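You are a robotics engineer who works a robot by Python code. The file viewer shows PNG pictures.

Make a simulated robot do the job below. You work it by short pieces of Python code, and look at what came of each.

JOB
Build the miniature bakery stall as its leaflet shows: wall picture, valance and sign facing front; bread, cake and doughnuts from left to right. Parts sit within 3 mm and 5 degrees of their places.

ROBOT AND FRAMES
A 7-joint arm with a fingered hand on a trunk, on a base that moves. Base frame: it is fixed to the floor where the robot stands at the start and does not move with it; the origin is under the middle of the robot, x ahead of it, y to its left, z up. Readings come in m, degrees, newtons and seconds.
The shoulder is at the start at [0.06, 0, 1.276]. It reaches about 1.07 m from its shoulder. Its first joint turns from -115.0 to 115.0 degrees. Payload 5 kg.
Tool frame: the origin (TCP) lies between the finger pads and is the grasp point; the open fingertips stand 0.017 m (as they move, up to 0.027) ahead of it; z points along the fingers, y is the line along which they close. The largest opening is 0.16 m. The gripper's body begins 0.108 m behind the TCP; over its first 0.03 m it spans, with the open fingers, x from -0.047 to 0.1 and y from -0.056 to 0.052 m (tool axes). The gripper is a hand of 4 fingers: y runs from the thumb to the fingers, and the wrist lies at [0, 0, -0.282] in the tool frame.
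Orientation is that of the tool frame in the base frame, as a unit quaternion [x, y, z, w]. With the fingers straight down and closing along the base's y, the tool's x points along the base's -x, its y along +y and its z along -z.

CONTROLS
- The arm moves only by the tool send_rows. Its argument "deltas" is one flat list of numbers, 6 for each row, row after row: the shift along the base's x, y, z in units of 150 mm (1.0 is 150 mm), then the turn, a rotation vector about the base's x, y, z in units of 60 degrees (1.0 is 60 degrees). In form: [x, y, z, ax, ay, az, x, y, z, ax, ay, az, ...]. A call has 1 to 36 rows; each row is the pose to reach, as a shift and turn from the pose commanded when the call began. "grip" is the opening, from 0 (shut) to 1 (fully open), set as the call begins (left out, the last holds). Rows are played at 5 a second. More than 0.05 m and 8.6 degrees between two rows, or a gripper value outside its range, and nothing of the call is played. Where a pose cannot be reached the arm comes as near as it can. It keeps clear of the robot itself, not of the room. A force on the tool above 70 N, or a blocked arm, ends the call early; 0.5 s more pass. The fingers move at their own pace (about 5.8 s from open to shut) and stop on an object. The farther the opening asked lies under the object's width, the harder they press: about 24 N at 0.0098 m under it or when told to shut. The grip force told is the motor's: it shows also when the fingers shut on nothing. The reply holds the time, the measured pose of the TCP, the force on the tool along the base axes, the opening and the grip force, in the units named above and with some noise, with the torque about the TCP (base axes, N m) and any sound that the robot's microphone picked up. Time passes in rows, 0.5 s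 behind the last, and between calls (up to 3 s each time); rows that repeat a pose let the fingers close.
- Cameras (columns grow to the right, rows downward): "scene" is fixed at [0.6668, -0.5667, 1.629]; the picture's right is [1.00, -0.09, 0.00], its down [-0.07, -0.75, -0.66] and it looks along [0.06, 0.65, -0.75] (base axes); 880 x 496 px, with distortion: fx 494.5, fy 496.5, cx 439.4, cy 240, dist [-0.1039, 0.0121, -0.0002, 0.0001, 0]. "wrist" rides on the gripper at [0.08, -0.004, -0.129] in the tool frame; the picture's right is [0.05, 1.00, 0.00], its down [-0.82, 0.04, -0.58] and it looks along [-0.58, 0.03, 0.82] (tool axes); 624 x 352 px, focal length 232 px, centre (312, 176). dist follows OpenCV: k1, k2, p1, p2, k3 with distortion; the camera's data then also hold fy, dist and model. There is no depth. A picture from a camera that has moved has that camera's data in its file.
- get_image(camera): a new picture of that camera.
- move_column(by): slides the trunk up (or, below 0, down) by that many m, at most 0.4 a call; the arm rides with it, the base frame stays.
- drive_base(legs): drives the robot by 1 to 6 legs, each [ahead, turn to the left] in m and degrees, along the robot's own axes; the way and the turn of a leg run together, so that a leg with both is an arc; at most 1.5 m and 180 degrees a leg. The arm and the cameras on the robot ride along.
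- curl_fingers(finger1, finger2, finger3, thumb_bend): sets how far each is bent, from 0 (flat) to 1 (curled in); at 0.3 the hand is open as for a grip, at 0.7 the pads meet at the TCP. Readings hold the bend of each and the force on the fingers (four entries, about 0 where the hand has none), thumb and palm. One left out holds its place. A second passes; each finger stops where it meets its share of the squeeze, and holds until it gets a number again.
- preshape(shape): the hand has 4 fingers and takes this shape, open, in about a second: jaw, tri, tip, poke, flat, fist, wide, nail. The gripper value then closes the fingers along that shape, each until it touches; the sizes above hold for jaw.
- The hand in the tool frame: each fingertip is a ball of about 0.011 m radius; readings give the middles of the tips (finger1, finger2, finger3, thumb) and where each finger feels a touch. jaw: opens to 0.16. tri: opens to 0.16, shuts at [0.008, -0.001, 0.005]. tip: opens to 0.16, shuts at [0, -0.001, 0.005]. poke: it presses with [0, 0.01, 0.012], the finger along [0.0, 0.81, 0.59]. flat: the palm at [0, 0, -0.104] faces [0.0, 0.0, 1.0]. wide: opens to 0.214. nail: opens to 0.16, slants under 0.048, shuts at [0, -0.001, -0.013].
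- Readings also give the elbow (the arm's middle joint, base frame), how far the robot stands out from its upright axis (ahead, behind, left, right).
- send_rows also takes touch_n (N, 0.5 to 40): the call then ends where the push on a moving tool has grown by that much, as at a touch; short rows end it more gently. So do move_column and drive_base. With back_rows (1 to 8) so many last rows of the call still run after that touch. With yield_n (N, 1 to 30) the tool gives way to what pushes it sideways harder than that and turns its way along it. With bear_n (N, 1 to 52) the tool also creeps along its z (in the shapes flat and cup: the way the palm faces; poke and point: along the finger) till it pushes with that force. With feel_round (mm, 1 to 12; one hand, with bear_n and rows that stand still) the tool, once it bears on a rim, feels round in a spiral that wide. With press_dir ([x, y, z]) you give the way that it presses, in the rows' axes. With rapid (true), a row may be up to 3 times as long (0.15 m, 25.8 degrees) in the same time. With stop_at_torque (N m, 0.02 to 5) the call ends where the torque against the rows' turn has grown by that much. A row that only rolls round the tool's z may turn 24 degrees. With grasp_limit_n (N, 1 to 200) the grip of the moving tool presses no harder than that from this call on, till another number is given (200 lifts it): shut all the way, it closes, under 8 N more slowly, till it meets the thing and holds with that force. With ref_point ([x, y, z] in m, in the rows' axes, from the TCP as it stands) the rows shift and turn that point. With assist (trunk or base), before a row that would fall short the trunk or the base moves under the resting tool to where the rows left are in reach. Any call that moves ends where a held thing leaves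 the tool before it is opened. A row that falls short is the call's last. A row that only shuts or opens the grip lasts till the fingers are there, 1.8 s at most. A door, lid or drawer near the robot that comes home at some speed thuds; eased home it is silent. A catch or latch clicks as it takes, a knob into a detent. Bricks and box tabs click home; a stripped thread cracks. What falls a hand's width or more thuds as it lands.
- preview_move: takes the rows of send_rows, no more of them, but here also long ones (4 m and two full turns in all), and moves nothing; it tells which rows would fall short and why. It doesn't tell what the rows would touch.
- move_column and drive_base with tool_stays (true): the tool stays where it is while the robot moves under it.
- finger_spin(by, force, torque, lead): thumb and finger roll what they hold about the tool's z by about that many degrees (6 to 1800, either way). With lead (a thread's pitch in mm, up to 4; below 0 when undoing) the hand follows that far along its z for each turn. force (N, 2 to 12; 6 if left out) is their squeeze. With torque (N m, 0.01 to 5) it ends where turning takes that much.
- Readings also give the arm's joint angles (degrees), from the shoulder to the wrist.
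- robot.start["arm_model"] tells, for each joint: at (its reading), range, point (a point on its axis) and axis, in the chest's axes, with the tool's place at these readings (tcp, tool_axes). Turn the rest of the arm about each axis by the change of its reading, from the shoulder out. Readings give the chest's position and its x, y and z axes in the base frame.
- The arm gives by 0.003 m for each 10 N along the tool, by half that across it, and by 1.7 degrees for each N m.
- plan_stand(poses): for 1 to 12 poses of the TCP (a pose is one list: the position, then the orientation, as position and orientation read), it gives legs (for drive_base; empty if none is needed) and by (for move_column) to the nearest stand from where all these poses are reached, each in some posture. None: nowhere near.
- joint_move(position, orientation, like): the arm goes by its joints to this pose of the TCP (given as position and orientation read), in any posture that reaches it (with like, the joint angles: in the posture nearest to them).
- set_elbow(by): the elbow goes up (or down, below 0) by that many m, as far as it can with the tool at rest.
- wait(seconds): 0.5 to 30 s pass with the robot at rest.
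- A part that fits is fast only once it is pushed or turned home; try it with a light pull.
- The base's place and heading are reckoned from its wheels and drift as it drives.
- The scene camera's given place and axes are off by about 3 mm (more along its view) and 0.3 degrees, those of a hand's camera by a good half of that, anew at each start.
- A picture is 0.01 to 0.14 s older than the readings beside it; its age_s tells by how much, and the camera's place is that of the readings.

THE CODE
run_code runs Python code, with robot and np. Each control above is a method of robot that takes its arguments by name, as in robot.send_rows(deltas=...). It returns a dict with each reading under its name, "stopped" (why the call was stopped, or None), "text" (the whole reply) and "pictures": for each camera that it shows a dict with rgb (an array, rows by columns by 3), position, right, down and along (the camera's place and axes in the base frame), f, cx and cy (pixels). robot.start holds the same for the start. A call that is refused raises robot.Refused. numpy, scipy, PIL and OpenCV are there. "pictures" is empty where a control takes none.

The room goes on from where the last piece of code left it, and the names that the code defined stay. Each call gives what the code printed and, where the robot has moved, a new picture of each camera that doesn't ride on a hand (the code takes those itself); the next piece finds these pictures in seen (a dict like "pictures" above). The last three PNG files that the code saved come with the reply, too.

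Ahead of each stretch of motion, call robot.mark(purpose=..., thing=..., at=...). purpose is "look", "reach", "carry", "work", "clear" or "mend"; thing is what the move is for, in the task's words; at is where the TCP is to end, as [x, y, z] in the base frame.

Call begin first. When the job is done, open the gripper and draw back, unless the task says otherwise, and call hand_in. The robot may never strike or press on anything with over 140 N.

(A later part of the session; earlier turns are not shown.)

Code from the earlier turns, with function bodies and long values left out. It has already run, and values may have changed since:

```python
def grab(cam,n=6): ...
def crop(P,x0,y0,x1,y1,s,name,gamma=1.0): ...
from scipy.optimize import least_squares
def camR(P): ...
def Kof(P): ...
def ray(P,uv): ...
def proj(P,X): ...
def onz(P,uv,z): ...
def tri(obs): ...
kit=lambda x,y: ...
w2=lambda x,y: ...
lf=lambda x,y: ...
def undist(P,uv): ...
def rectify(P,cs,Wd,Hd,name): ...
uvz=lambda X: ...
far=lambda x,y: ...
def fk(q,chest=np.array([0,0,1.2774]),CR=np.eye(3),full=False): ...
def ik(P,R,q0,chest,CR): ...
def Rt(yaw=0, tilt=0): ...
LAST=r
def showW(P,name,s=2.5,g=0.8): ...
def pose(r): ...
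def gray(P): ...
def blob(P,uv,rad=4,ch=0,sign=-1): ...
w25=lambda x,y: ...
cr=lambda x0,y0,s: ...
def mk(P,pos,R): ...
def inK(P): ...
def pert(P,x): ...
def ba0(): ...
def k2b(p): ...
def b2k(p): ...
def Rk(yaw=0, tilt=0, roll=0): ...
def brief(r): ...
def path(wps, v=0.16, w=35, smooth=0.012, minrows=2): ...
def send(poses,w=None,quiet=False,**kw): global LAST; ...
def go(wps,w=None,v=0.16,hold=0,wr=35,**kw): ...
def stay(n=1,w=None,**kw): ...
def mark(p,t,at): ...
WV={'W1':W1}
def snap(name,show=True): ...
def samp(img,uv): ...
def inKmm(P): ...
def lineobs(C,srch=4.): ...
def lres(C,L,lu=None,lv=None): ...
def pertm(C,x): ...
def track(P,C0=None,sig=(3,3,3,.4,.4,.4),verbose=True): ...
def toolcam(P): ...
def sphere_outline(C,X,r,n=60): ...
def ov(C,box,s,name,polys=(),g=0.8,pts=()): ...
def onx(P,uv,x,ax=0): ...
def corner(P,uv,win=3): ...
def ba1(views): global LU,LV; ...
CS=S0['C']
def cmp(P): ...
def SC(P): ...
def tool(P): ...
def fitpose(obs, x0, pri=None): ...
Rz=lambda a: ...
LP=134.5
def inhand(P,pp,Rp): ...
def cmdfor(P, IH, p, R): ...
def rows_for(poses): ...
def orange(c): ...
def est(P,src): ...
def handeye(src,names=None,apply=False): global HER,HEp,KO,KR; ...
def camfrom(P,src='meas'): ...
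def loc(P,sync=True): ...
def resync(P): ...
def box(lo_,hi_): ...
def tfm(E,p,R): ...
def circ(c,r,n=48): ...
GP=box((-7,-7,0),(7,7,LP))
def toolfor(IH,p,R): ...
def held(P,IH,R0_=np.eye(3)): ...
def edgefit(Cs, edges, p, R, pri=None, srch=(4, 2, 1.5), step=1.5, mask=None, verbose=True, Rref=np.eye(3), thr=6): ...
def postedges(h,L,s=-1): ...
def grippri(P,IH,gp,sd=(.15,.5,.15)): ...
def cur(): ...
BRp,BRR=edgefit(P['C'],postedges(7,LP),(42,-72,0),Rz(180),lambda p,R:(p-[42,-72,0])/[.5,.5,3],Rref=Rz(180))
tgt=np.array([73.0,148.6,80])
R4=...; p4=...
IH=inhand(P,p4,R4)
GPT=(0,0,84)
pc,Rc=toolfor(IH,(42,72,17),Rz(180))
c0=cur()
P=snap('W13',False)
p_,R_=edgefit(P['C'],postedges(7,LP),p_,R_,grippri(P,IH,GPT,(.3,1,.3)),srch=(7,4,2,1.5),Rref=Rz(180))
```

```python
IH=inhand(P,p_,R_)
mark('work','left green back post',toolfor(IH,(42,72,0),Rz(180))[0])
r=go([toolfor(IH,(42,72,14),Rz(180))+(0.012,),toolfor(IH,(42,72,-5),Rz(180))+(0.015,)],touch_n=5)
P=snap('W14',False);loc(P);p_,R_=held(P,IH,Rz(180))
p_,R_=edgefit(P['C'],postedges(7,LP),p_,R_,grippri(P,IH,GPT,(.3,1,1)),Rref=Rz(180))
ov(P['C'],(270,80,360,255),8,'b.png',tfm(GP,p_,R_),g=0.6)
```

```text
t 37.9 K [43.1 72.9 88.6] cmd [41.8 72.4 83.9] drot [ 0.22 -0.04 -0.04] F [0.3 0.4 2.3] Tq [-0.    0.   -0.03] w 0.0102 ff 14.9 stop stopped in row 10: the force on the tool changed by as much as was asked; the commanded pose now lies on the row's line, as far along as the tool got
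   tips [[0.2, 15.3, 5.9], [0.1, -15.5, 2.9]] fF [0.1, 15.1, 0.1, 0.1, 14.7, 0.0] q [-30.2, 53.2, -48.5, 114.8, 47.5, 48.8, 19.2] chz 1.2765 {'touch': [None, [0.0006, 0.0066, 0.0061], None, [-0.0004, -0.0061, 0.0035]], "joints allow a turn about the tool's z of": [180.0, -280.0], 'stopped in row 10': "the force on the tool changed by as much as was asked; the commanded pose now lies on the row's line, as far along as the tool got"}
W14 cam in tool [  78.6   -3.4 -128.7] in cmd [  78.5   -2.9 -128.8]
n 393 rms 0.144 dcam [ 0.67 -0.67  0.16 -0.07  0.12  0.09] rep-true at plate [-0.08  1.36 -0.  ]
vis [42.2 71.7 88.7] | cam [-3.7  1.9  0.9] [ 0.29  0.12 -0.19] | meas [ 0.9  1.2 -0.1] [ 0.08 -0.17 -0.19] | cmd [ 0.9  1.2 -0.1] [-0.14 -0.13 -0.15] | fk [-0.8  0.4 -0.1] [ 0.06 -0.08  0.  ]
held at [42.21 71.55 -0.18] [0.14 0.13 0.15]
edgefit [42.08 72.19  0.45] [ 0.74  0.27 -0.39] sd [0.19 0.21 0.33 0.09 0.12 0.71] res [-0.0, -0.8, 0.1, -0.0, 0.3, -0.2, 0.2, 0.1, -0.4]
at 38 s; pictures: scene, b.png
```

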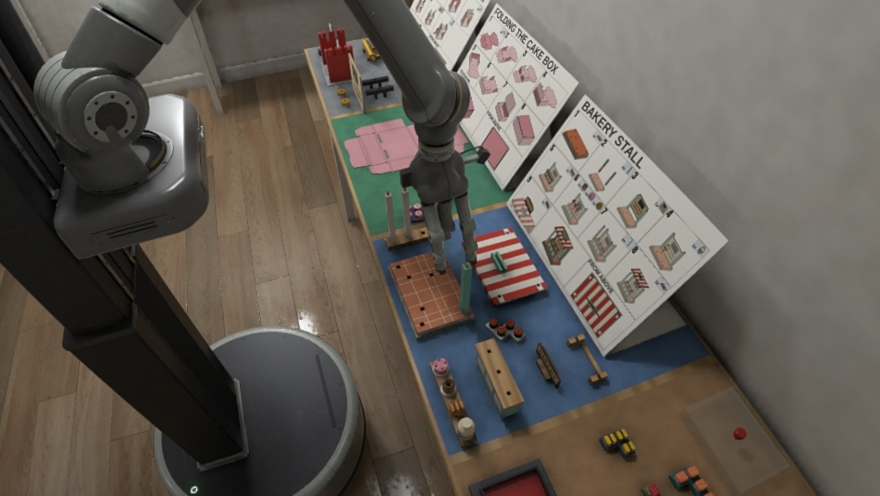

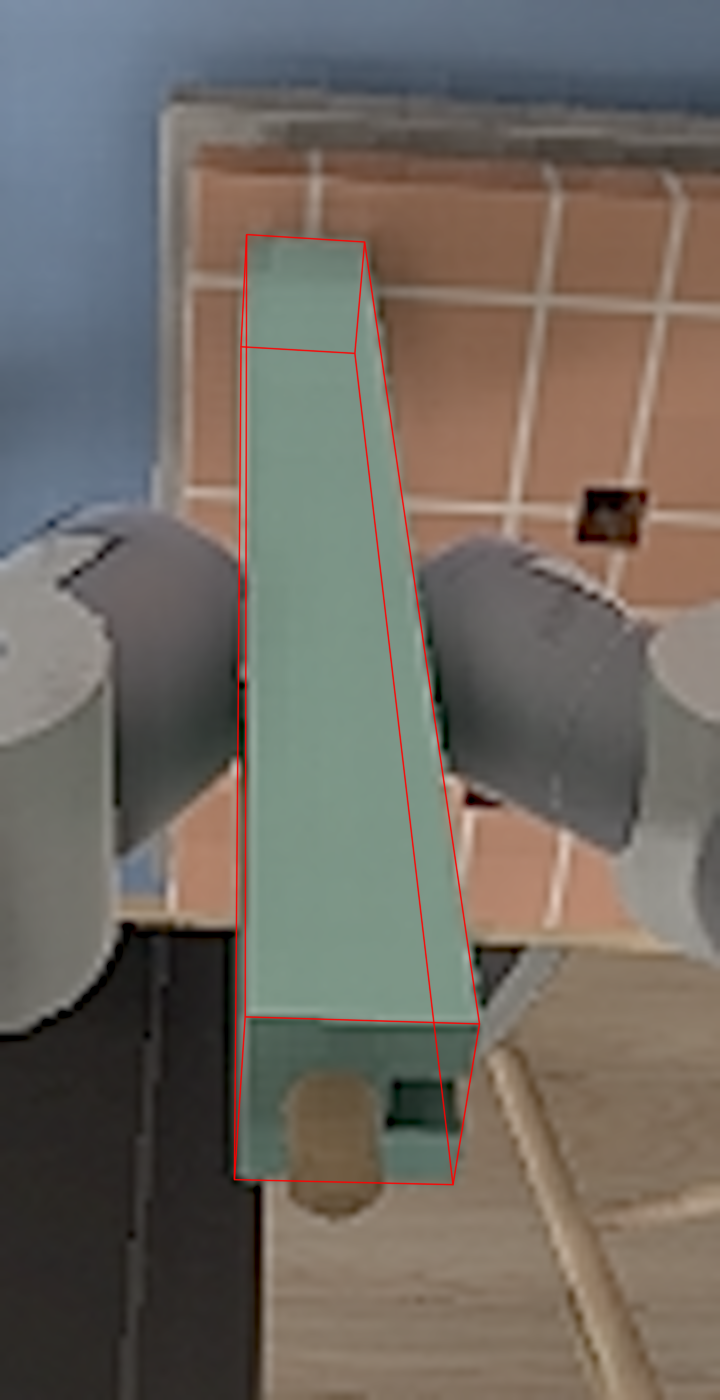

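```python
mark('clear','left green back post',cur()+[0,0,85])
r=stay(1,w=32)
P=snap('W15',False);loc(P)
BLp,BLR=edgefit(P['C'],postedges(7,LP),(42,72,0),Rz(180),lambda p,R:(p-[42,72,0])/[.5,.5,.3],Rref=Rz(180))
ov(P['C'],(250,80,380,255),8,'b.png',tfm(GP,BLp,BLR),g=0.6)
c=cr(335,40,14)
nb=onz(CS,c(416,1035),-22);print(nb,onz(CS,c(258,675),-21))
nt=onx(CS,c(353,520),nb[1],1);print(nt,onz(CS,c(197,178),nt[2]))
print('red top',onx(CS,far(210,297),onz(CS,far(243,495),-17)[1],1),onz(CS,far(243,495),-17),'white plate',onz(CS,far(700,545),-21))
```

```text
t 39.4 K [43.2 72.9 88.2] cmd [42.2 71.7 88.7] drot [ 0.08 -0.17 -0.19] F [-0.6 -0.4 -0.2] Tq [-0.   -0.01 -0.04] w 0.0321 ff 0.1 stop None
   tips [[0.6, 26.0, 6.0], [0.3, -27.5, 4.1]] fF [0.0, 0.0, 0.0, 0.1, 0.0, 0.1] q [-30.2, 53.2, -48.5, 114.8, 47.5, 48.8, 19.2] chz 1.2765 {'mean force': [-0.03, 0.01, 0.48], "joints allow a turn about the tool's z of": [180.0, -280.0]}
W15 cam in tool [  78.5   -3.6 -128.6] in cmd [  79.2   -4.3 -128.4]
n 409 rms 0.098 dcam [ 0.67 -0.64 -0.05 -0.07  0.15  0.1 ] rep-true at plate [-0.09  1.26 -0.  ]
vis [42.3 71.7 88.3] | cam [-3.7  2.   0.8] [ 0.29  0.11 -0.18] | meas [ 0.9  1.1 -0.1] [ 0.08 -0.19 -0.2 ] | cmd [-0.   0.   0.4] [ 0.   -0.02 -0.01] | fk [-0.8  0.3  0.2] [ 0.06 -0.1  -0.01]
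edgefit [41.97 72.07  0.12] [ 0.04 -0.17 -0.24] sd [0.18 0.17 0.25 0.08 0.11 0.67] res [-0.0, -0.2, 0.1, -0.0, 0.1, -0.0, -0.0, 0.0, -0.1]
[ 40.1997 649.1226 -22.    ] [ 42.9229 792.586  -21.    ]
[ 40.7702 649.1226  94.7937] [ 44.7296 793.1849  94.7937]
red top [-15.4657 844.8919  92.1703] [-16.1395 844.8919 -17.    ] white plate [188.8199 717.9507 -21.    ]
at 39 s; pictures: scene, b.png
```

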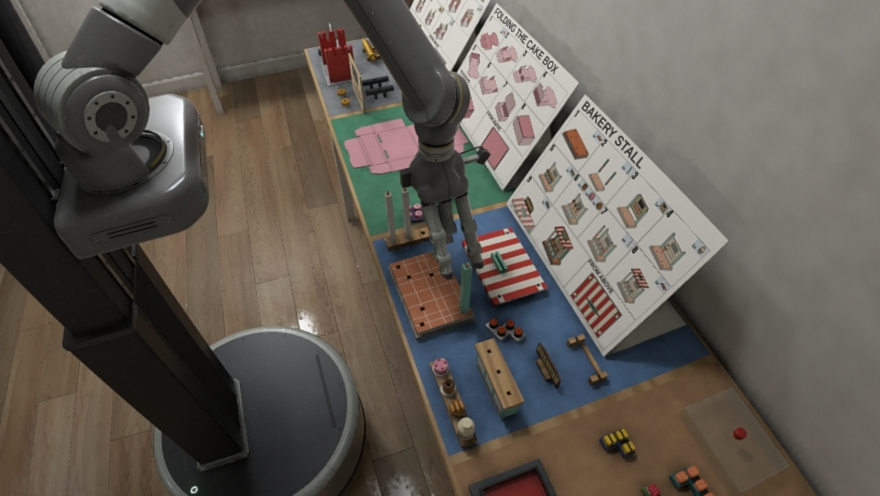

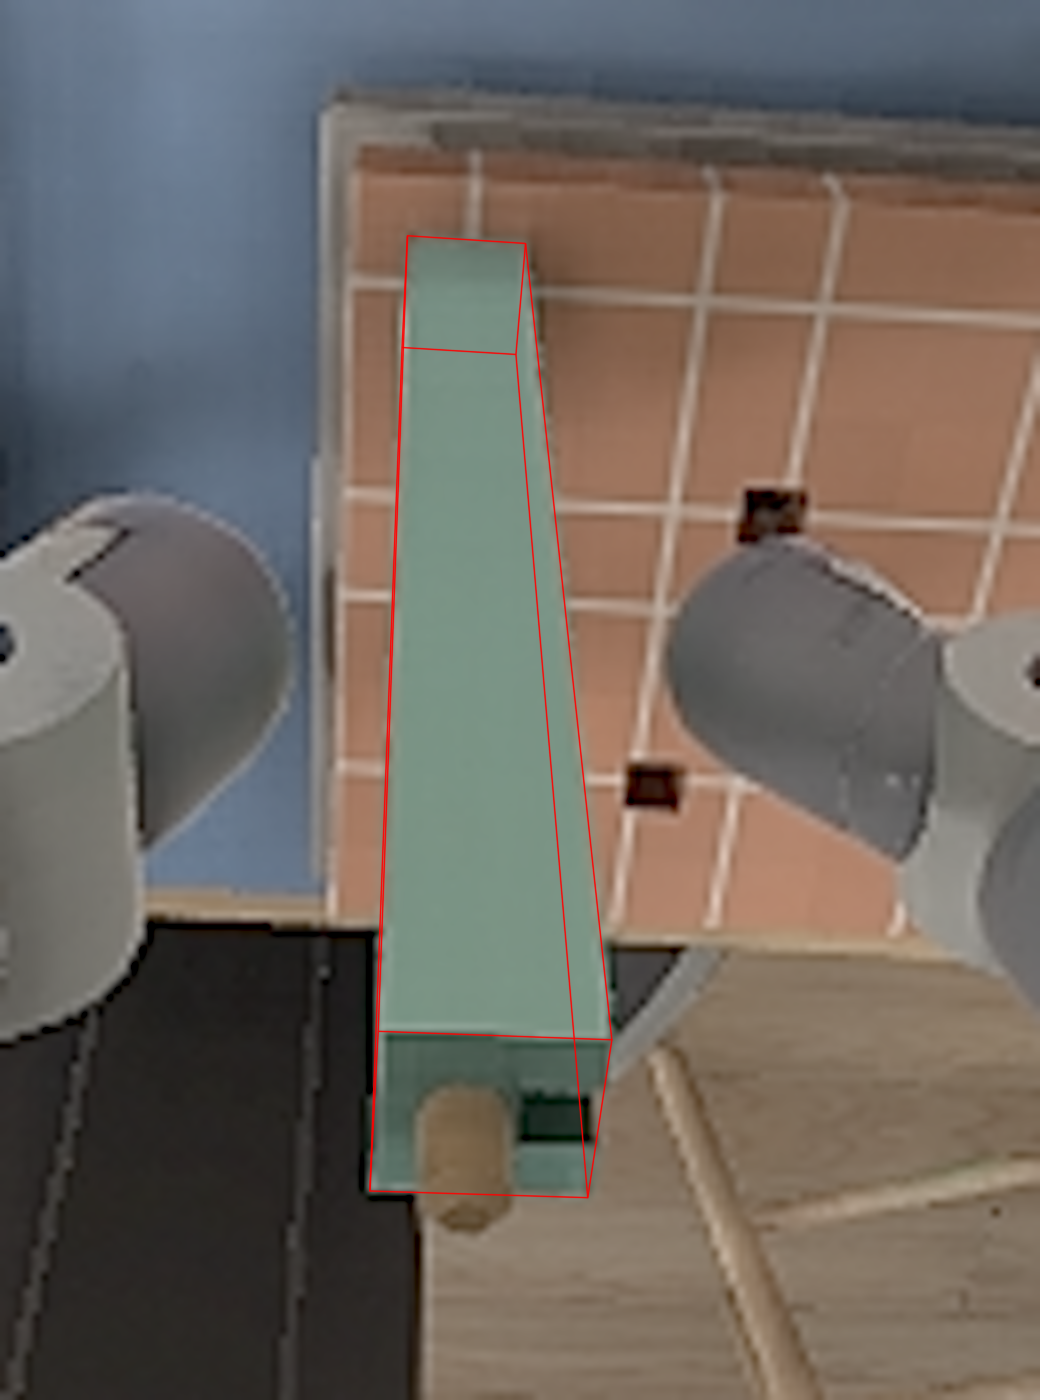

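```python
mark('reach','wall',(42.5,721,80))
c0=cur()
wps=[((c0[0],c0[1],160),None,0.12),((c0[0],c0[1]+15,185),None,0.15),((20,690,175),Rk(-91.3),0.2),((20,715,150),None,0.12)]
ps=path(wps,0.2,35);pv=robot.preview_move(deltas=rows_for(ps));print(len(ps),pv['text'])
if 'every row' in pv['text']:
    send(ps,w=40)
    P=snap('W16');P['C']=camfrom(P);cmp(P)
```

```text
23 every row is in reach
fingertips at the last pose, as now bent (base frame): [[0.644, 0.75, 1.001], [0.559, 0.698, 0.985], [0.66, 0.692, 1.003], [0.507, 0.685, 0.987]]
t 44.5 K [ 19.2 714.1 151.9] cmd [ 20. 715. 150.] drot [-0.01  0.1  -0.09] F [-0.2  0.6 -0.5] Tq [-0.02  0.01  0.  ] w 0.0406 ff 0.1 stop None
   tips [[0.0, 30.5, 6.5], [0.5, -33.6, 4.7]] fF [0.0, 0.1, 0.0, 0.0, 0.1, 0.1] q [-67.4, 64.0, -33.3, 60.6, 12.2, 75.5, 15.1] chz 1.2766 {"joints allow a turn about the tool's z of": [180.0, -210.0]}
W16 cam in tool [  81.2   -5.6 -125.8] in cmd [  80.3   -6.1 -127.7]
vis [ 19.2 714.1 151.9] | cam [-3.1 -1.6 -2.2] [-0.15  0.1  -0.16] | meas [0. 0. 0.] [0. 0. 0.] | cmd [ 0.8  0.9 -1.9] [ 0.01 -0.1   0.09] | fk [-1.2  1.7 -1.3] [ 0.04 -0.   -0.  ]
at 44 s; pictures: scene, w.png
```

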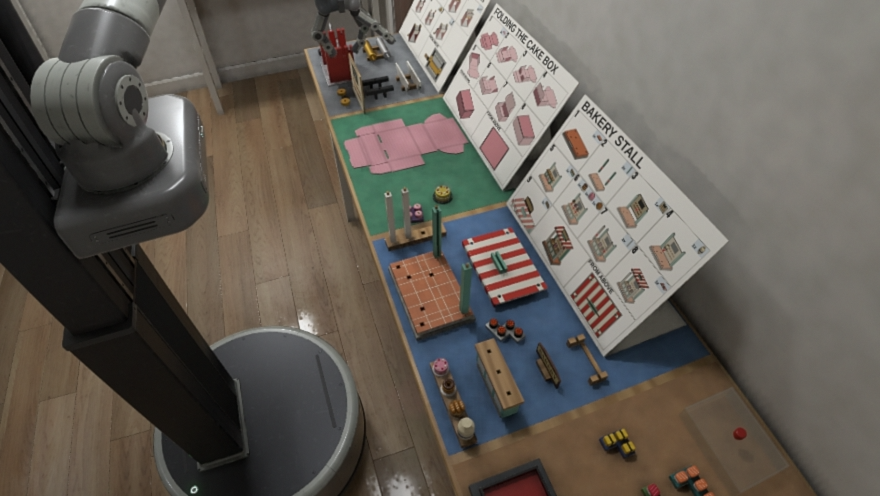

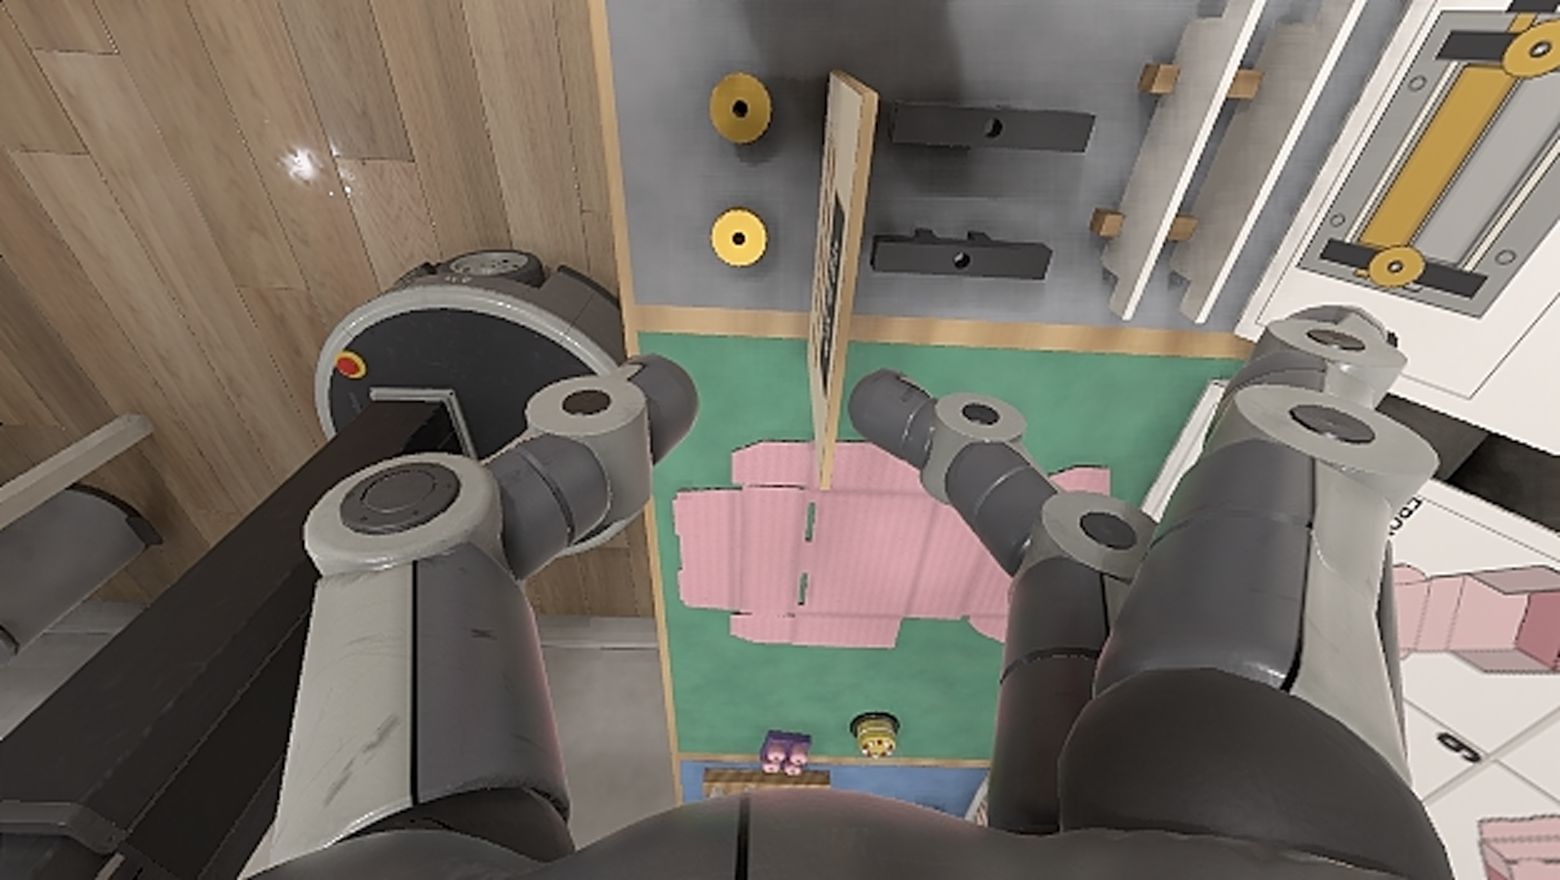

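```python
W16=P;c=ov(P['C'],(305,20,370,205),8,'a.png',g=0.8)
for z in(-22,-21):
    a=onz(P['C'],w25(831,71),z);b=onz(P['C'],w25(808,335),z);print(a,b)
    print(onx(P['C'],w25(864,93),a[1],1),onx(P['C'],w25(878,94),a[1],1),onx(P['C'],w25(821,489),b[1],1),onx(P['C'],w25(830,489),b[1],1))
```

```text
[ 41.3603 783.4193 -22.    ] [ 38.1986 657.6542 -22.    ]
[ 42.467  783.4193  90.2901] [ 46.1585 783.4193  92.1346] [ 37.601  657.6542 112.9404] [ 40.9761 657.6542 112.8331]
[ 41.284  783.4634 -21.    ] [ 38.1328 658.1146 -21.    ]
[ 42.3869 783.4634  90.9184] [ 46.0663 783.4634  92.7568] [ 37.5371 658.1146 113.4938] [ 40.9011 658.1146 113.3868]
at 44 s; pictures: a.png
```

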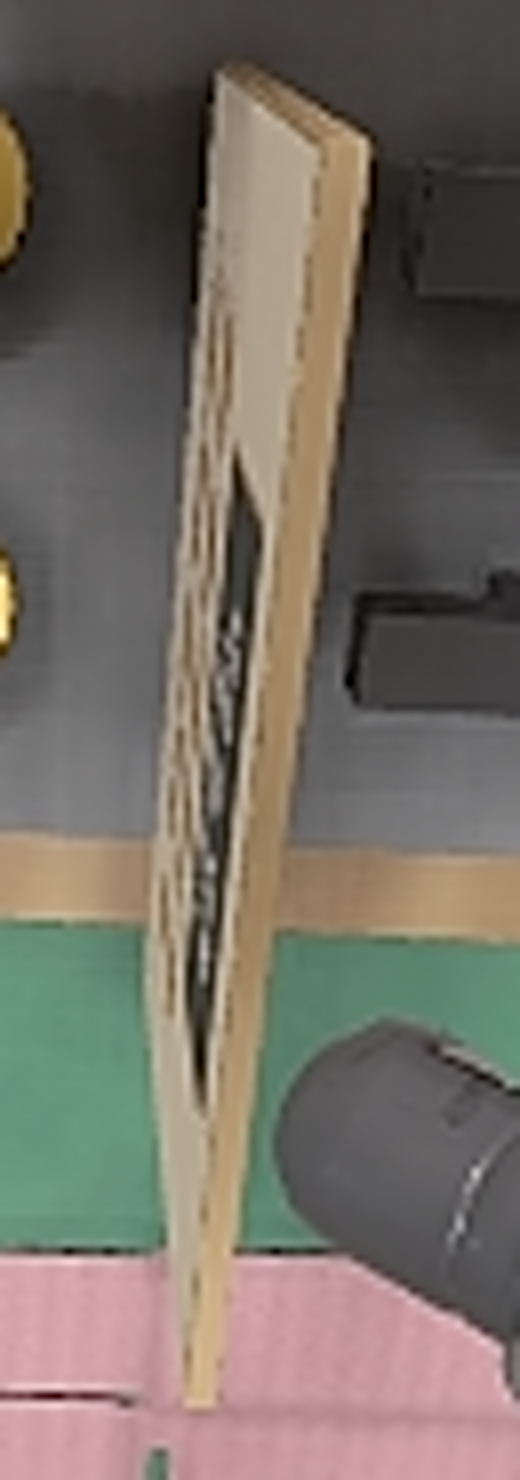

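```python
cs=cr(335,40,14)
print(tri([(P['C'],c(201,1409)),(CS,cs(353,520))]))
print(tri([(P['C'],c(348,141)),(CS,cs(197,182))]))
print(tri([(P['C'],c(218,68)),(CS,cs(254,675))]))
print(onz(P['C'],c(229,66),-21.5))
for z in(98,100,102,104): print(onz(P['C'],c(348,141),z),onz(P['C'],c(201,1409),z))
```

```text
(array([ 40.463 , 644.5199,  97.5599]), [array([-0.5, -0.1]), array([ 0.2, -0.1])])
(array([ 43.142 , 783.9134,  98.7683]), [array([-0.2, -0. ]), array([ 0., -0.])])
(array([ 40.5488, 783.7345, -15.4211]), [array([0., 0.]), array([-0.,  0.])])
[ 42.4922 783.7404 -21.5   ]
[ 43.3669 783.8465  98.    ] [ 40.9779 644.7552  98.    ]
[ 43.0915 783.9881 100.    ] [ 40.7288 646.4244 100.    ]
[ 42.8161 784.1298 102.    ] [ 40.4796 648.0935 102.    ]
[ 42.5407 784.2714 104.    ] [ 40.2305 649.7627 104.    ]
at 44 s; pictures: none, as the robot has not moved
```

```python
resync(P)
go([((42.6,714.6,128),Rk(-91)),((42.6,714.6,80),None,0.07)],w=22,v=0.09)
P=snap('W17');P['C']=camfrom(P);cmp(P)
WW,WH,WT=138.2,120,3.2
WALL=box((-WT/2,-WW/2,0),(WT/2,WW/2,WH))
wp0,wR0=np.array([42.1,714.6,-21.5]),Rz(-1)
c=ov(P['C'],(275,20,355,290),5.5,'a.png',tfm(WALL,wp0,wR0),g=0.8)
```

```text
t 46.5 K [ 44.  714.3  76. ] cmd [ 42.6 714.6  80. ] drot [-0.01  0.1   0.02] F [-0.4 -0.2 -0.6] Tq [0.01 0.02 0.01] w 0.0227 ff 0.1 stop None
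   tips [[-0.4, 20.6, 5.9], [0.2, -24.1, 4.5]] fF [0.0, 0.0, 0.0, 0.0, 0.0, 0.0] q [-63.2, 72.7, -30.9, 53.4, 14.0, 72.3, 15.6] chz 1.2766 {"joints allow a turn about the tool's z of": [180.0, -210.0]}
W17 cam in tool [  81.1   -5.5 -128.4] in cmd [  80.9   -3.9 -124.4]
vis [ 44.  714.3  76. ] | cam [-2.9 -1.6  0.3] [-0.09  0.14 -0.08] | meas [ 0.  0. -0.] [0. 0. 0.] | cmd [-1.4  0.3  4. ] [ 0.01 -0.1  -0.02] | fk [-2.1  0.8  0.2] [0.02 0.07 0.1 ]
at 46 s; pictures: scene, w.png, a.png
```

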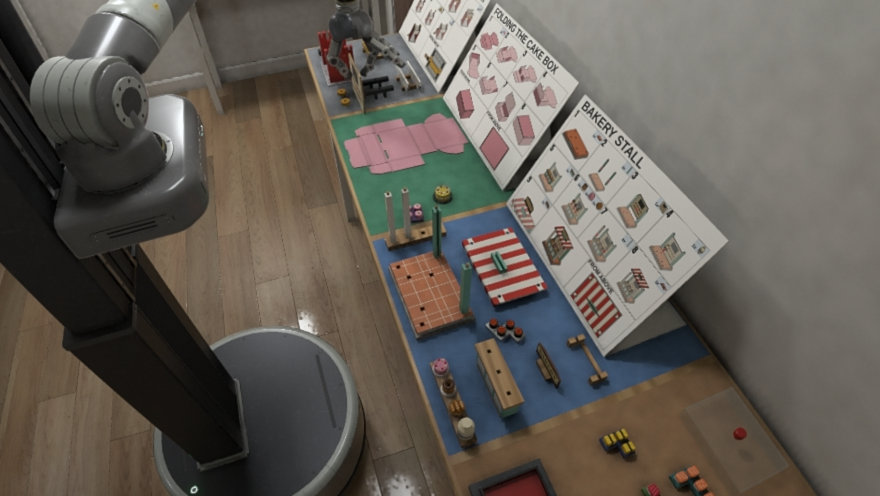

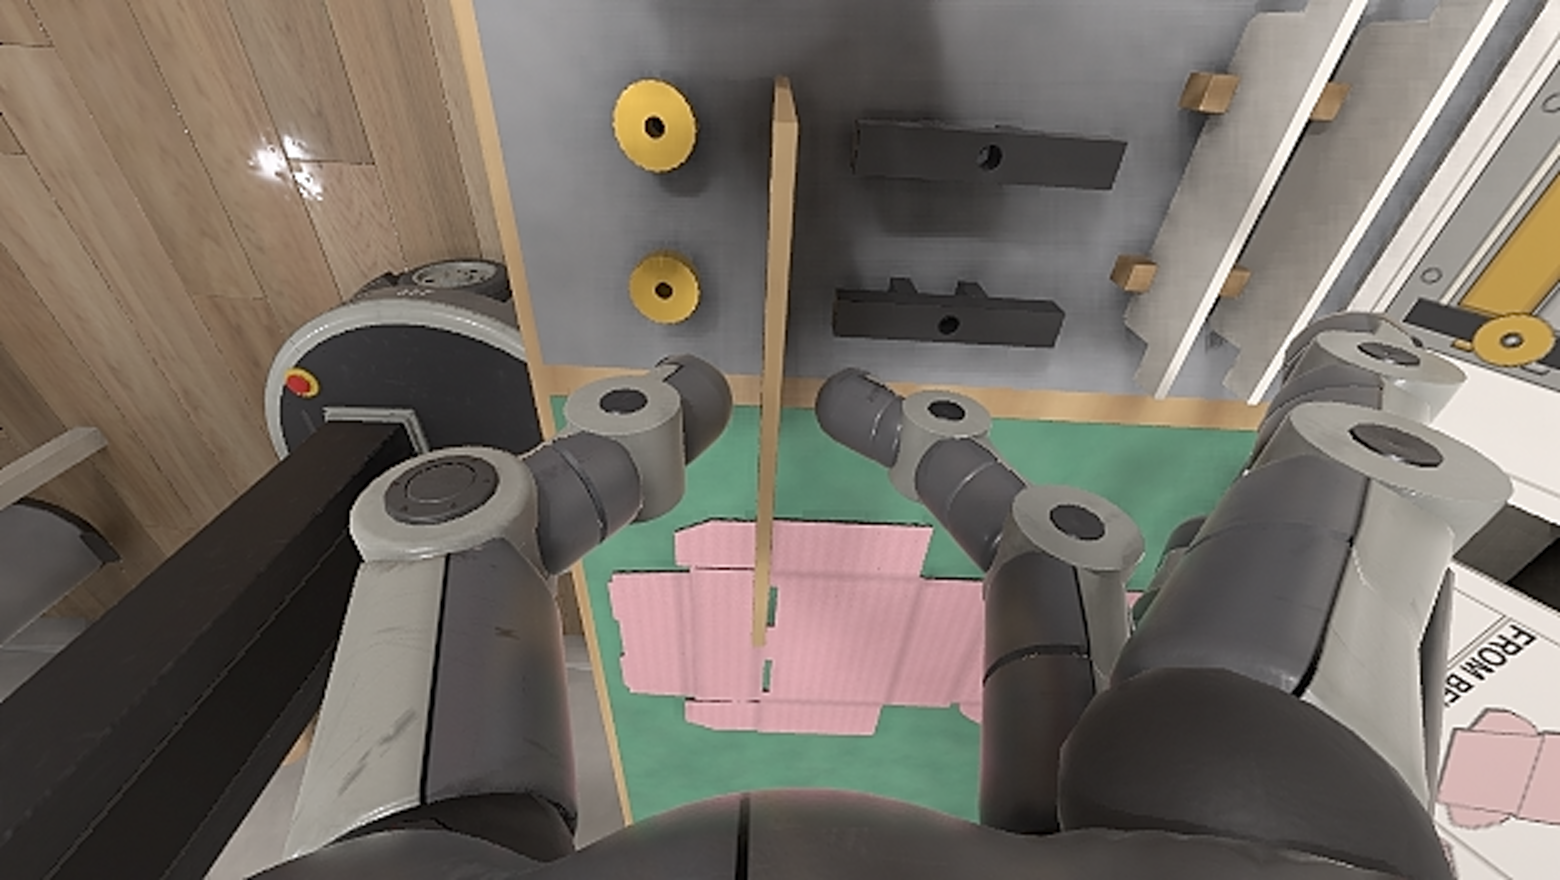

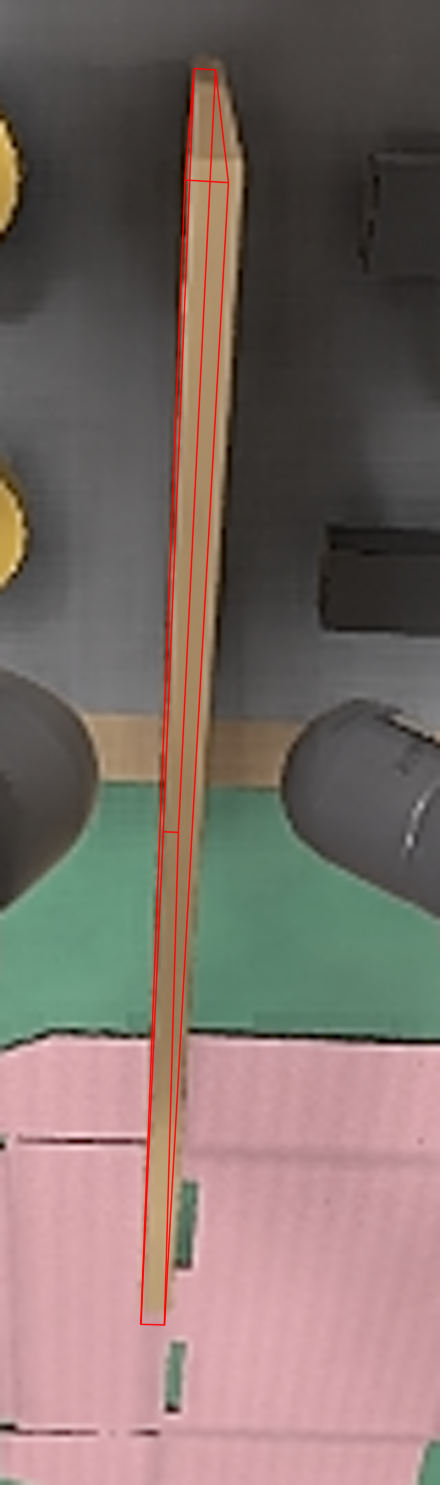

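```python
W17=P
stay(1,w=0,grasp_limit_n=18)
P=snap('W18',False);P['C']=camfrom(P);cmp(P);W18=P
ov(P['C'],(275,20,355,290),5.5,'c.png',g=0.8)
# relative pose of W16/W17 from shared features
F={'g1':((740,108),(654,126),'b'),'g2':((738,238),(663,290),'b'),'p1':((732,449),(674,528),'c'),'p2':((674,492),(609,573),'c'),'p3':((895,647),(874,734),'c'),'p4':((731,633),(685,721),'c'),'p5':((683,604),(628,691),'c'),'l1':((1236,333),(1346,400),'x'),'m1':((635,304),(546,366),'c'),'m2':((638,331),(551,394),'c'),'w1':((1126,320),(1161,399),'n'),'w2':((1198,322),(1253,403),'n'),'k1':((1179,64),(1238,74),'c'),'k2':((1122,211),(1157,260),'c'),'es':((348,365),(299,384),'n')}
FO={}
for k,(a,b,t) in F.items():
    if t=='x':continue
    fn={'b':lambda P,uv:blob(P,uv,6),'c':corner,'n':lambda P,uv:np.array(uv)}[t]
    FO[k]=(fn(W16,w25(*a)),fn(W17,w25(*b)));print(k,*tri([(W16['C'],FO[k][0]),(W17['C'],FO[k][1])]))
ca=ov(W17['C'],(300,22,330,60),25,'a.png',g=0.7);cb=ov(W17['C'],(290,240,320,270),25,'b.png',g=1.5)
```

```text
t 47.8 K [ 42.7 714.9  76.5] cmd [ 42.6 714.6  80. ] drot [0.08 0.16 0.18] F [-0.6  0.2  0.3] Tq [ 0.04 -0.02 -0.03] w 0.0 ff 17.9 stop None
   tips [[0.0, 9.0, 6.3], [-0.3, -13.1, 4.1]] fF [0.0, 9.5, 0.0, 0.1, 9.4, 0.1] q [-63.2, 72.7, -31.0, 53.3, 14.0, 72.3, 15.7] chz 1.2766 {'mean force': [0.22, 0.08, 0.25], 'touch': [None, [0.0001, 0.0013, 0.0063], None, [-0.0005, -0.0031, 0.0051]], "joints allow a turn about the tool's z of": [180.0, -210.0]}
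W18 cam in tool [  81.3   -4.  -128.2] in cmd [  81.4   -3.8 -124.8]
vis [ 42.7 714.9  76.5] | cam [-1.4 -1.6  0.2] [-0.17  0.06 -0.24] | meas [0. 0. 0.] [0. 0. 0.] | cmd [-0.1 -0.3  3.5] [-0.08 -0.16 -0.18] | fk [0.4 0.5 0.5] [-0.05 -0.14 -0.14]
g1 [  1.3723 768.7461 -17.3668] [array([-0.1, -0.5]), array([0.2, 0.6])]
g2 [ -0.2863 711.3503 -18.6948] [array([-0.2, -0.3]), array([0.2, 0.3])]
p1 [ -8.5108 563.5127 -37.5914] [array([-0.5, -0.4]), array([0.7, 0.5])]
p2 [-48.3924 532.7814 -31.0141] [array([-0.2, -0.1]), array([0.2, 0.2])]
p3 [127.8105 366.8729 -26.6033] [array([-0.2, -0. ]), array([0.2, 0.1])]
p4 [-12.0975 384.212  -25.828 ] [array([-0.2, -0.1]), array([0.2, 0.1])]
p5 [-48.4638 418.3054 -26.6944] [array([0.3, 0.1]), array([-0.3, -0.2])]
m1 [-59.4217 669.0878 -31.9893] [array([0.1, 0.1]), array([-0.1, -0.2])]
m2 [-61.3199 652.6295 -33.0097] [array([-0.1, -0.1]), array([0.1, 0.1])]
w1 [193.0794 685.877   11.6443] [array([ 0.7, -0.3]), array([-0.9,  0.3])]
w2 [226.02   687.4296  15.4132] [array([ 0.6, -0.4]), array([-0.9,  0.4])]
k1 [186.8083 790.8797 -10.9342] [array([ 0.2, -0.4]), array([-0.3,  0.5])]
k2 [186.8369 731.0776 -14.1414] [array([ 0.6, -0.5]), array([-0.8,  0.6])]
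es [-692.8455  319.9107 -592.1887] [array([-0.1, -0.1]), array([0.1, 0.1])]
at 48 s; pictures: scene, c.png, a.png, b.png
```

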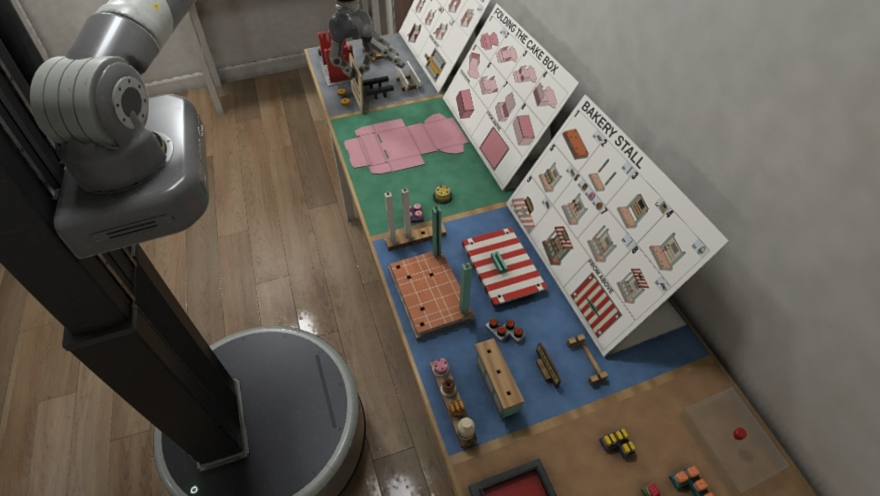

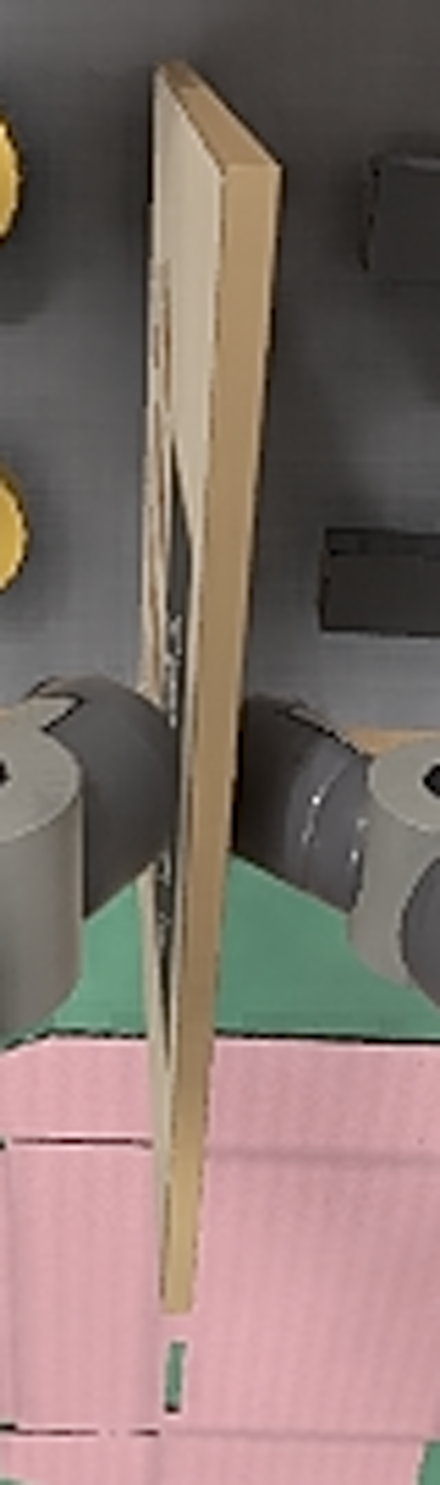

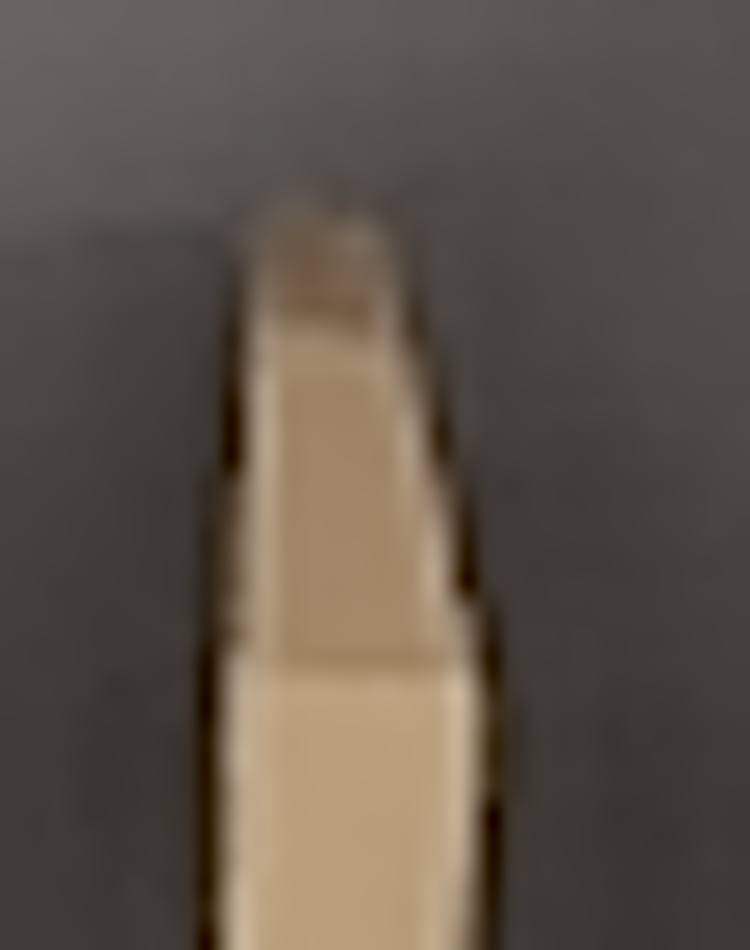

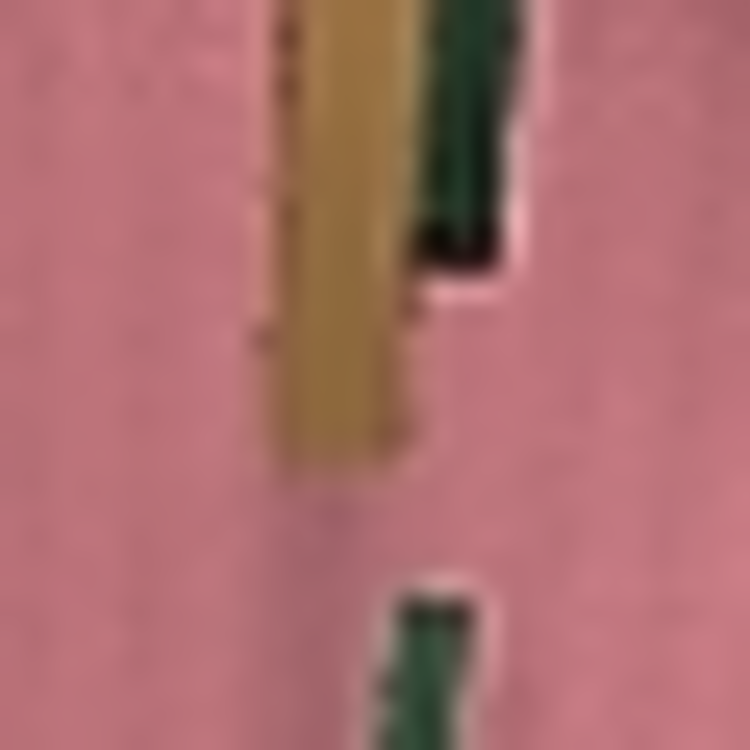

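```python
c16=cr(305,20,8)
def wallba():
    ks=[k for k in FO if k not in('w1','w2','es')];zs={k:(-20.5 if k[0]=='p' else -21.5 if k[0]=='m' else None) for k in ks}
    X0=np.array([tri([(W16['C'],FO[k][0]),(W17['C'],FO[k][1])])[0] for k in ks])
    A,B=camfrom(W16),camfrom(W17)
    def f(x):
        a,b=pertm(A,x[:6]),pertm(B,x[6:12]);u,v,yaw,Ww,Hh=x[12:17];X=x[17:].reshape(-1,3)
        r=[((proj(a,X)-[FO[k][0] for k in ks])/.3).ravel(),((proj(b,X)-[FO[k][1] for k in ks])/.3).ravel(),[(X[i,2]-zs[k])/1. for i,k in enumerate(ks) if zs[k]],x[:12]/([1,1,1,.1,.1,.1]*2)]
        Q=np.array([[0,Ww/2,0],[0,Ww/2,Hh],[0,-Ww/2,Hh]])@Rz(yaw).T+[u,v,-21.5]
        r.append(((proj(a,Q)-[c16(229,64),c16(348,141),c16(201,1409)])/.2).ravel())
        r.append(((proj(b,Q)-[ca(322,205),ca(352,668),cb(338,468)])/.2).ravel())
        return np.concatenate(r)
    s=least_squares(f,np.r_[np.zeros(12),42,714.6,-1,138,120,X0.ravel()]);print(s.x[:17].round(2),np.sqrt(np.diag(np.linalg.inv(s.jac.T@s.jac)))[12:17],s.fun[-12:].round(1))
    W16['C'],W17['C']=pertm(A,s.x[:6]),pertm(B,s.x[6:12]);return s.x[12:17]
wx=wallba()
print('thick',onz(W17['C'],ca(216,668),wx[4]-21.5)-onz(W17['C'],ca(488,668),wx[4]-21.5))
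for v,(p,R) in (('W11',(BRp,BRR)),('W15',(BLp,BLR))):
    s=1 if v=='W15' else -1
    ov(WV[v]['C'],(294,202,336,234),24,v+'.png',tfm(GP+[np.array([(-2.4,7*s,LP),(-2.4,2.3*s,LP),(2.4,2.3*s,LP),(2.4,7*s,LP)])],p,R),g=0.7)
```

```text
[  0.29   0.66  -0.84  -0.03  -0.12  -0.03  -0.29  -0.66   1.14   0.01  -0.01   0.04  42.43 716.01  -0.97 137.17 121.19] [0.7415 0.9548 0.0914 1.0243 0.951 ] [ 1.1 -0.5 -0.8 -0.1  0.  -0.5  0.2  0.7 -0.  -0.1 -0.   0.4]
thick [-4.3571 -0.1562  0.    ]
at 48 s; pictures: W11.png, W15.png
```

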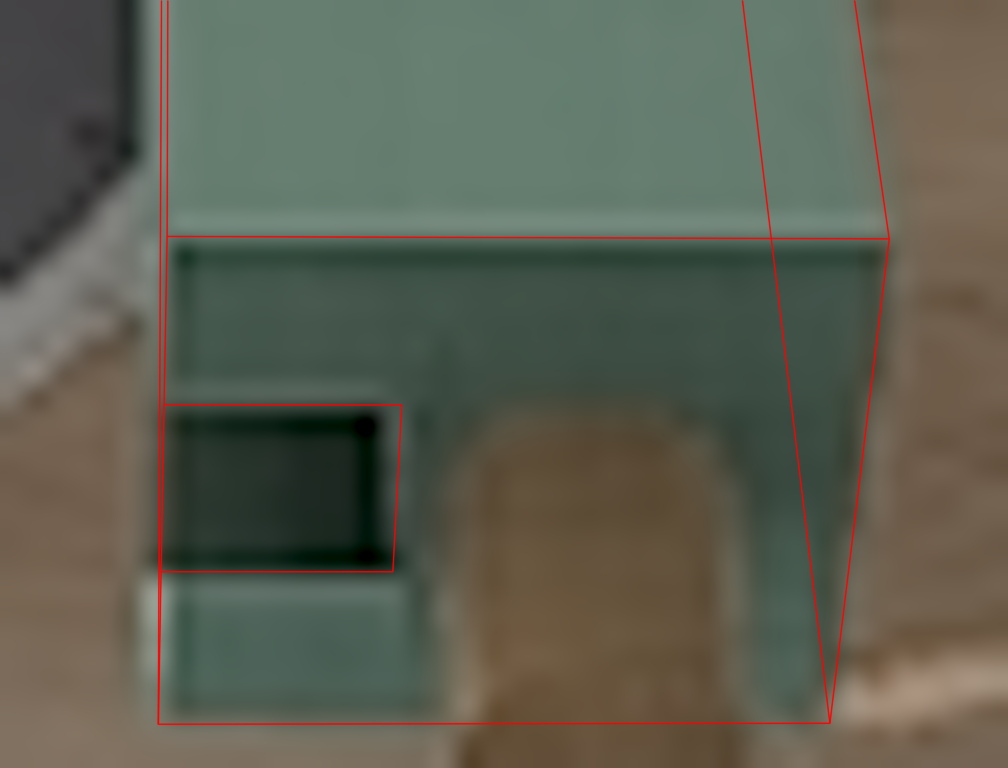

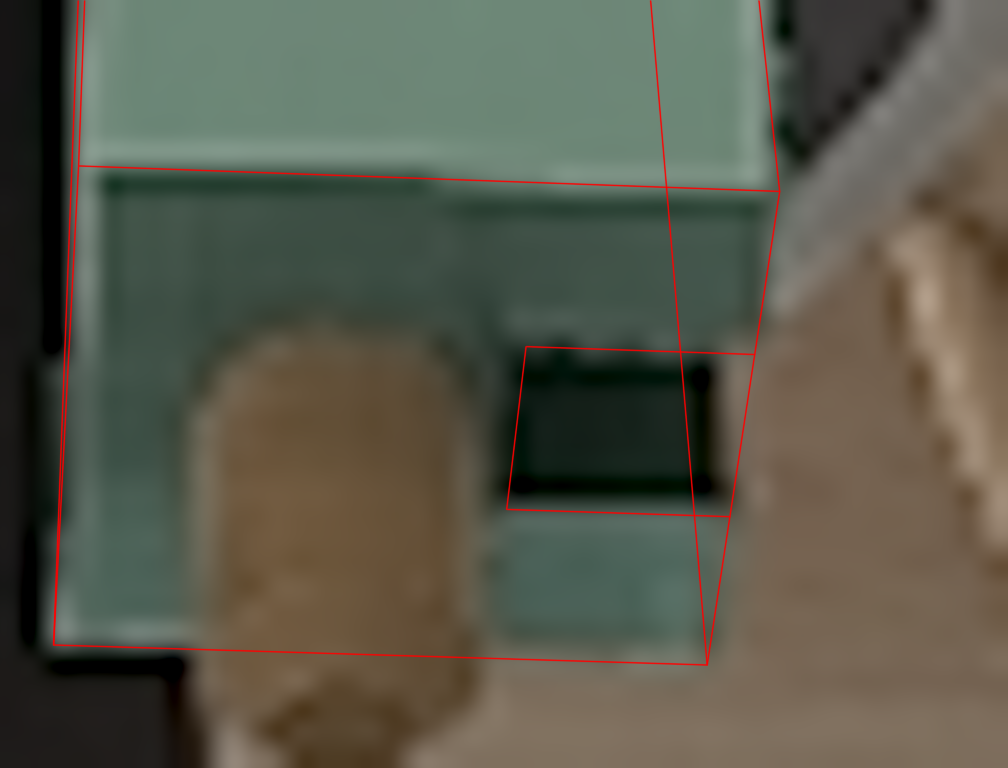

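```python
WW,WH,WT=138,121,4.1
WALL=box((-WT/2,-WW/2,0),(WT/2,WW/2,WH));a_,b_=WT/2,WW/2
WE=[[(-a_,b_,0),(-a_,b_,WH)],[(a_,b_,0),(a_,b_,WH)],[(-a_,b_,WH),(a_,b_,WH)],[(-a_,b_,0),(a_,b_,0)],[(-a_,-b_,WH),(a_,-b_,WH)]]+[[(s*a_,y0,WH),(s*a_,y1,WH)] for s in(-1,1) for y0,y1 in((b_,30),(30,-20),(-20,-b_))]
WE2=WE+[[(-a_,b_,0),(-a_,20,0)],[(-a_,20,0),(-a_,-35,0)],[(-a_,-b_,40),(-a_,-b_,100)]]
p17,R17=edgefit(W17['C'],WE,(wx[0],wx[1],-21.5),Rz(wx[2]),lambda p,R:np.r_[(p[2]+21.5)/.5,R[:2,2]/.001])
IH=inhand(W17,p17,R17);GPT=tuple(IH[1].T@(np.array([0,0,5.5])-IH[0])*[0,1,1]);print(GPT,IH[0]+IH[1]@GPT)
c=cr(275,20,5.5)
p_,R_=held(W18,IH)
p_,R_=fitpose([(W18['C'],m,c(*uv)) for m,uv in [((0,b_,0),(170,61)),((0,b_,WH),(252,165)),((0,-b_,WH),(175,1313))]],(p_,R_),grippri(W18,IH,GPT,(.3,2,.3)))
p_,R_=edgefit(W18['C'],WE2,p_,R_,grippri(W18,IH,GPT,(.3,2,.3)),srch=(2,1.5))
IH=inhand(W18,p_,R_);resync(W18)
pc,Rc=toolfor(IH,(42,0,149),np.eye(3));print(pc)
mark('carry','wall',pc-[0,0,149])
c0=cur()
go([(c0+[0,0,25],None,0.06),(c0+[0,-15,75],None,0.12),((pc[0],250,pc[2]+14),Rc,0.17),(pc+[0,8,14],None,0.14),(pc,None,0.05)])
P=snap('W19');loc(P);p_,R_=held(P,IH)
p_,R_=edgefit(P['C'],WE2,p_,R_,grippri(P,IH,GPT,(.3,1,.3)),srch=(4,2,1.5))
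ov(P['C'],(275,20,355,290),5.5,'c.png',tfm(WALL,p_,R_),g=0.8)
ov(SC(P),(415,130,495,290),9,'s.png',tfm(WALL,p_,R_),g=0.7)
```

```text
edgefit [ 42.29 715.38 -22.09] [-0.01  0.03 -1.08] sd [0.11 0.11 0.18 0.05 0.05 0.06] res [-0.0, -0.1, 0.0, -0.1, 0.1, 0.3, 0.1, -0.1, -0.0, -0.2, 0.2]
(np.float64(0.0), np.float64(-1.7163261673934191), np.float64(93.71577097549712)) [ 0.0037 -1.5235  5.5014]
held at [ 40.96 716.75 -22.7 ] [ 0.08  0.11 -0.96]
fit pos [ 35.21 716.22 -22.71] rot [-0.11  4.02 -0.01] rms px 0.14 sd [0.23 0.18 0.19 0.09 0.11 0.09]
edgefit [ 35.23 716.36 -22.56] [-0.01  4.14 -0.87] sd [0.11 0.17 0.16 0.08 0.06 0.06] res [-1.0, 0.0, -0.0, -0.7, 0.1, -0.3, -1.4, -0.2, 0.2, 0.0, 0.2, -0.0, 0.1, -0.1]
[ 42.2638  -1.4452 248.3466]
t 54.4 K [ 44.   -1.3 249.8] cmd [ 42.3  -1.4 248.3] drot [-0.09  0.06 -0.21] F [-0.5  0.2  0.7] Tq [ 0.01 -0.01 -0.02] w 0.0 ff 17.9 stop None
   tips [[0.0, 9.0, 6.3], [0.5, -11.9, 2.9]] fF [0.0, 16.3, 0.0, 0.1, 16.5, 0.0] q [-16.0, 27.2, -42.4, 113.5, 13.9, 53.0, -56.4] chz 1.2767 {'touch': [None, [-0.0004, 0.0024, 0.0058], None, [0.0007, -0.0019, 0.0041]], "joints allow a turn about the tool's z of": [320.0, -170.0]}
W19 cam in tool [  81.1   -5.7 -128.3] in cmd [  81.5   -3.5 -129.6]
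n 549 rms 0.244 dcam [-0.07  0.68  0.98 -0.13 -0.1   0.14] rep-true at plate [-0.65  0.54  0.  ]
vis [ 43.6  -0.6 251.1] | cam [-2.5 -2.4 -1.2] [ 0.03  0.23 -0.16] | meas [ 0.4 -0.7 -1.2] [ 0.11  0.09 -0.13] | cmd [-1.3 -0.9 -2.7] [0.2  0.03 0.08] | fk [-0.2 -0.5 -0.6] [ 0.16  0.1  -0.15]
held at [ 43.34   0.55 151.74] [-0.2  -0.03 -0.08]
edgefit [ 41.39   0.38 152.14] [-0.28  1.43 -0.11] sd [0.17 0.12 0.26 0.06 0.09 0.06] res [0.0, -0.2, 0.1, 0.1, -0.6, -0.2, -0.2, -0.2, 0.1, 0.1, 0.2, 0.8, 1.7, -0.1]
at 54 s; pictures: scene, w.png, c.png, s.png
```

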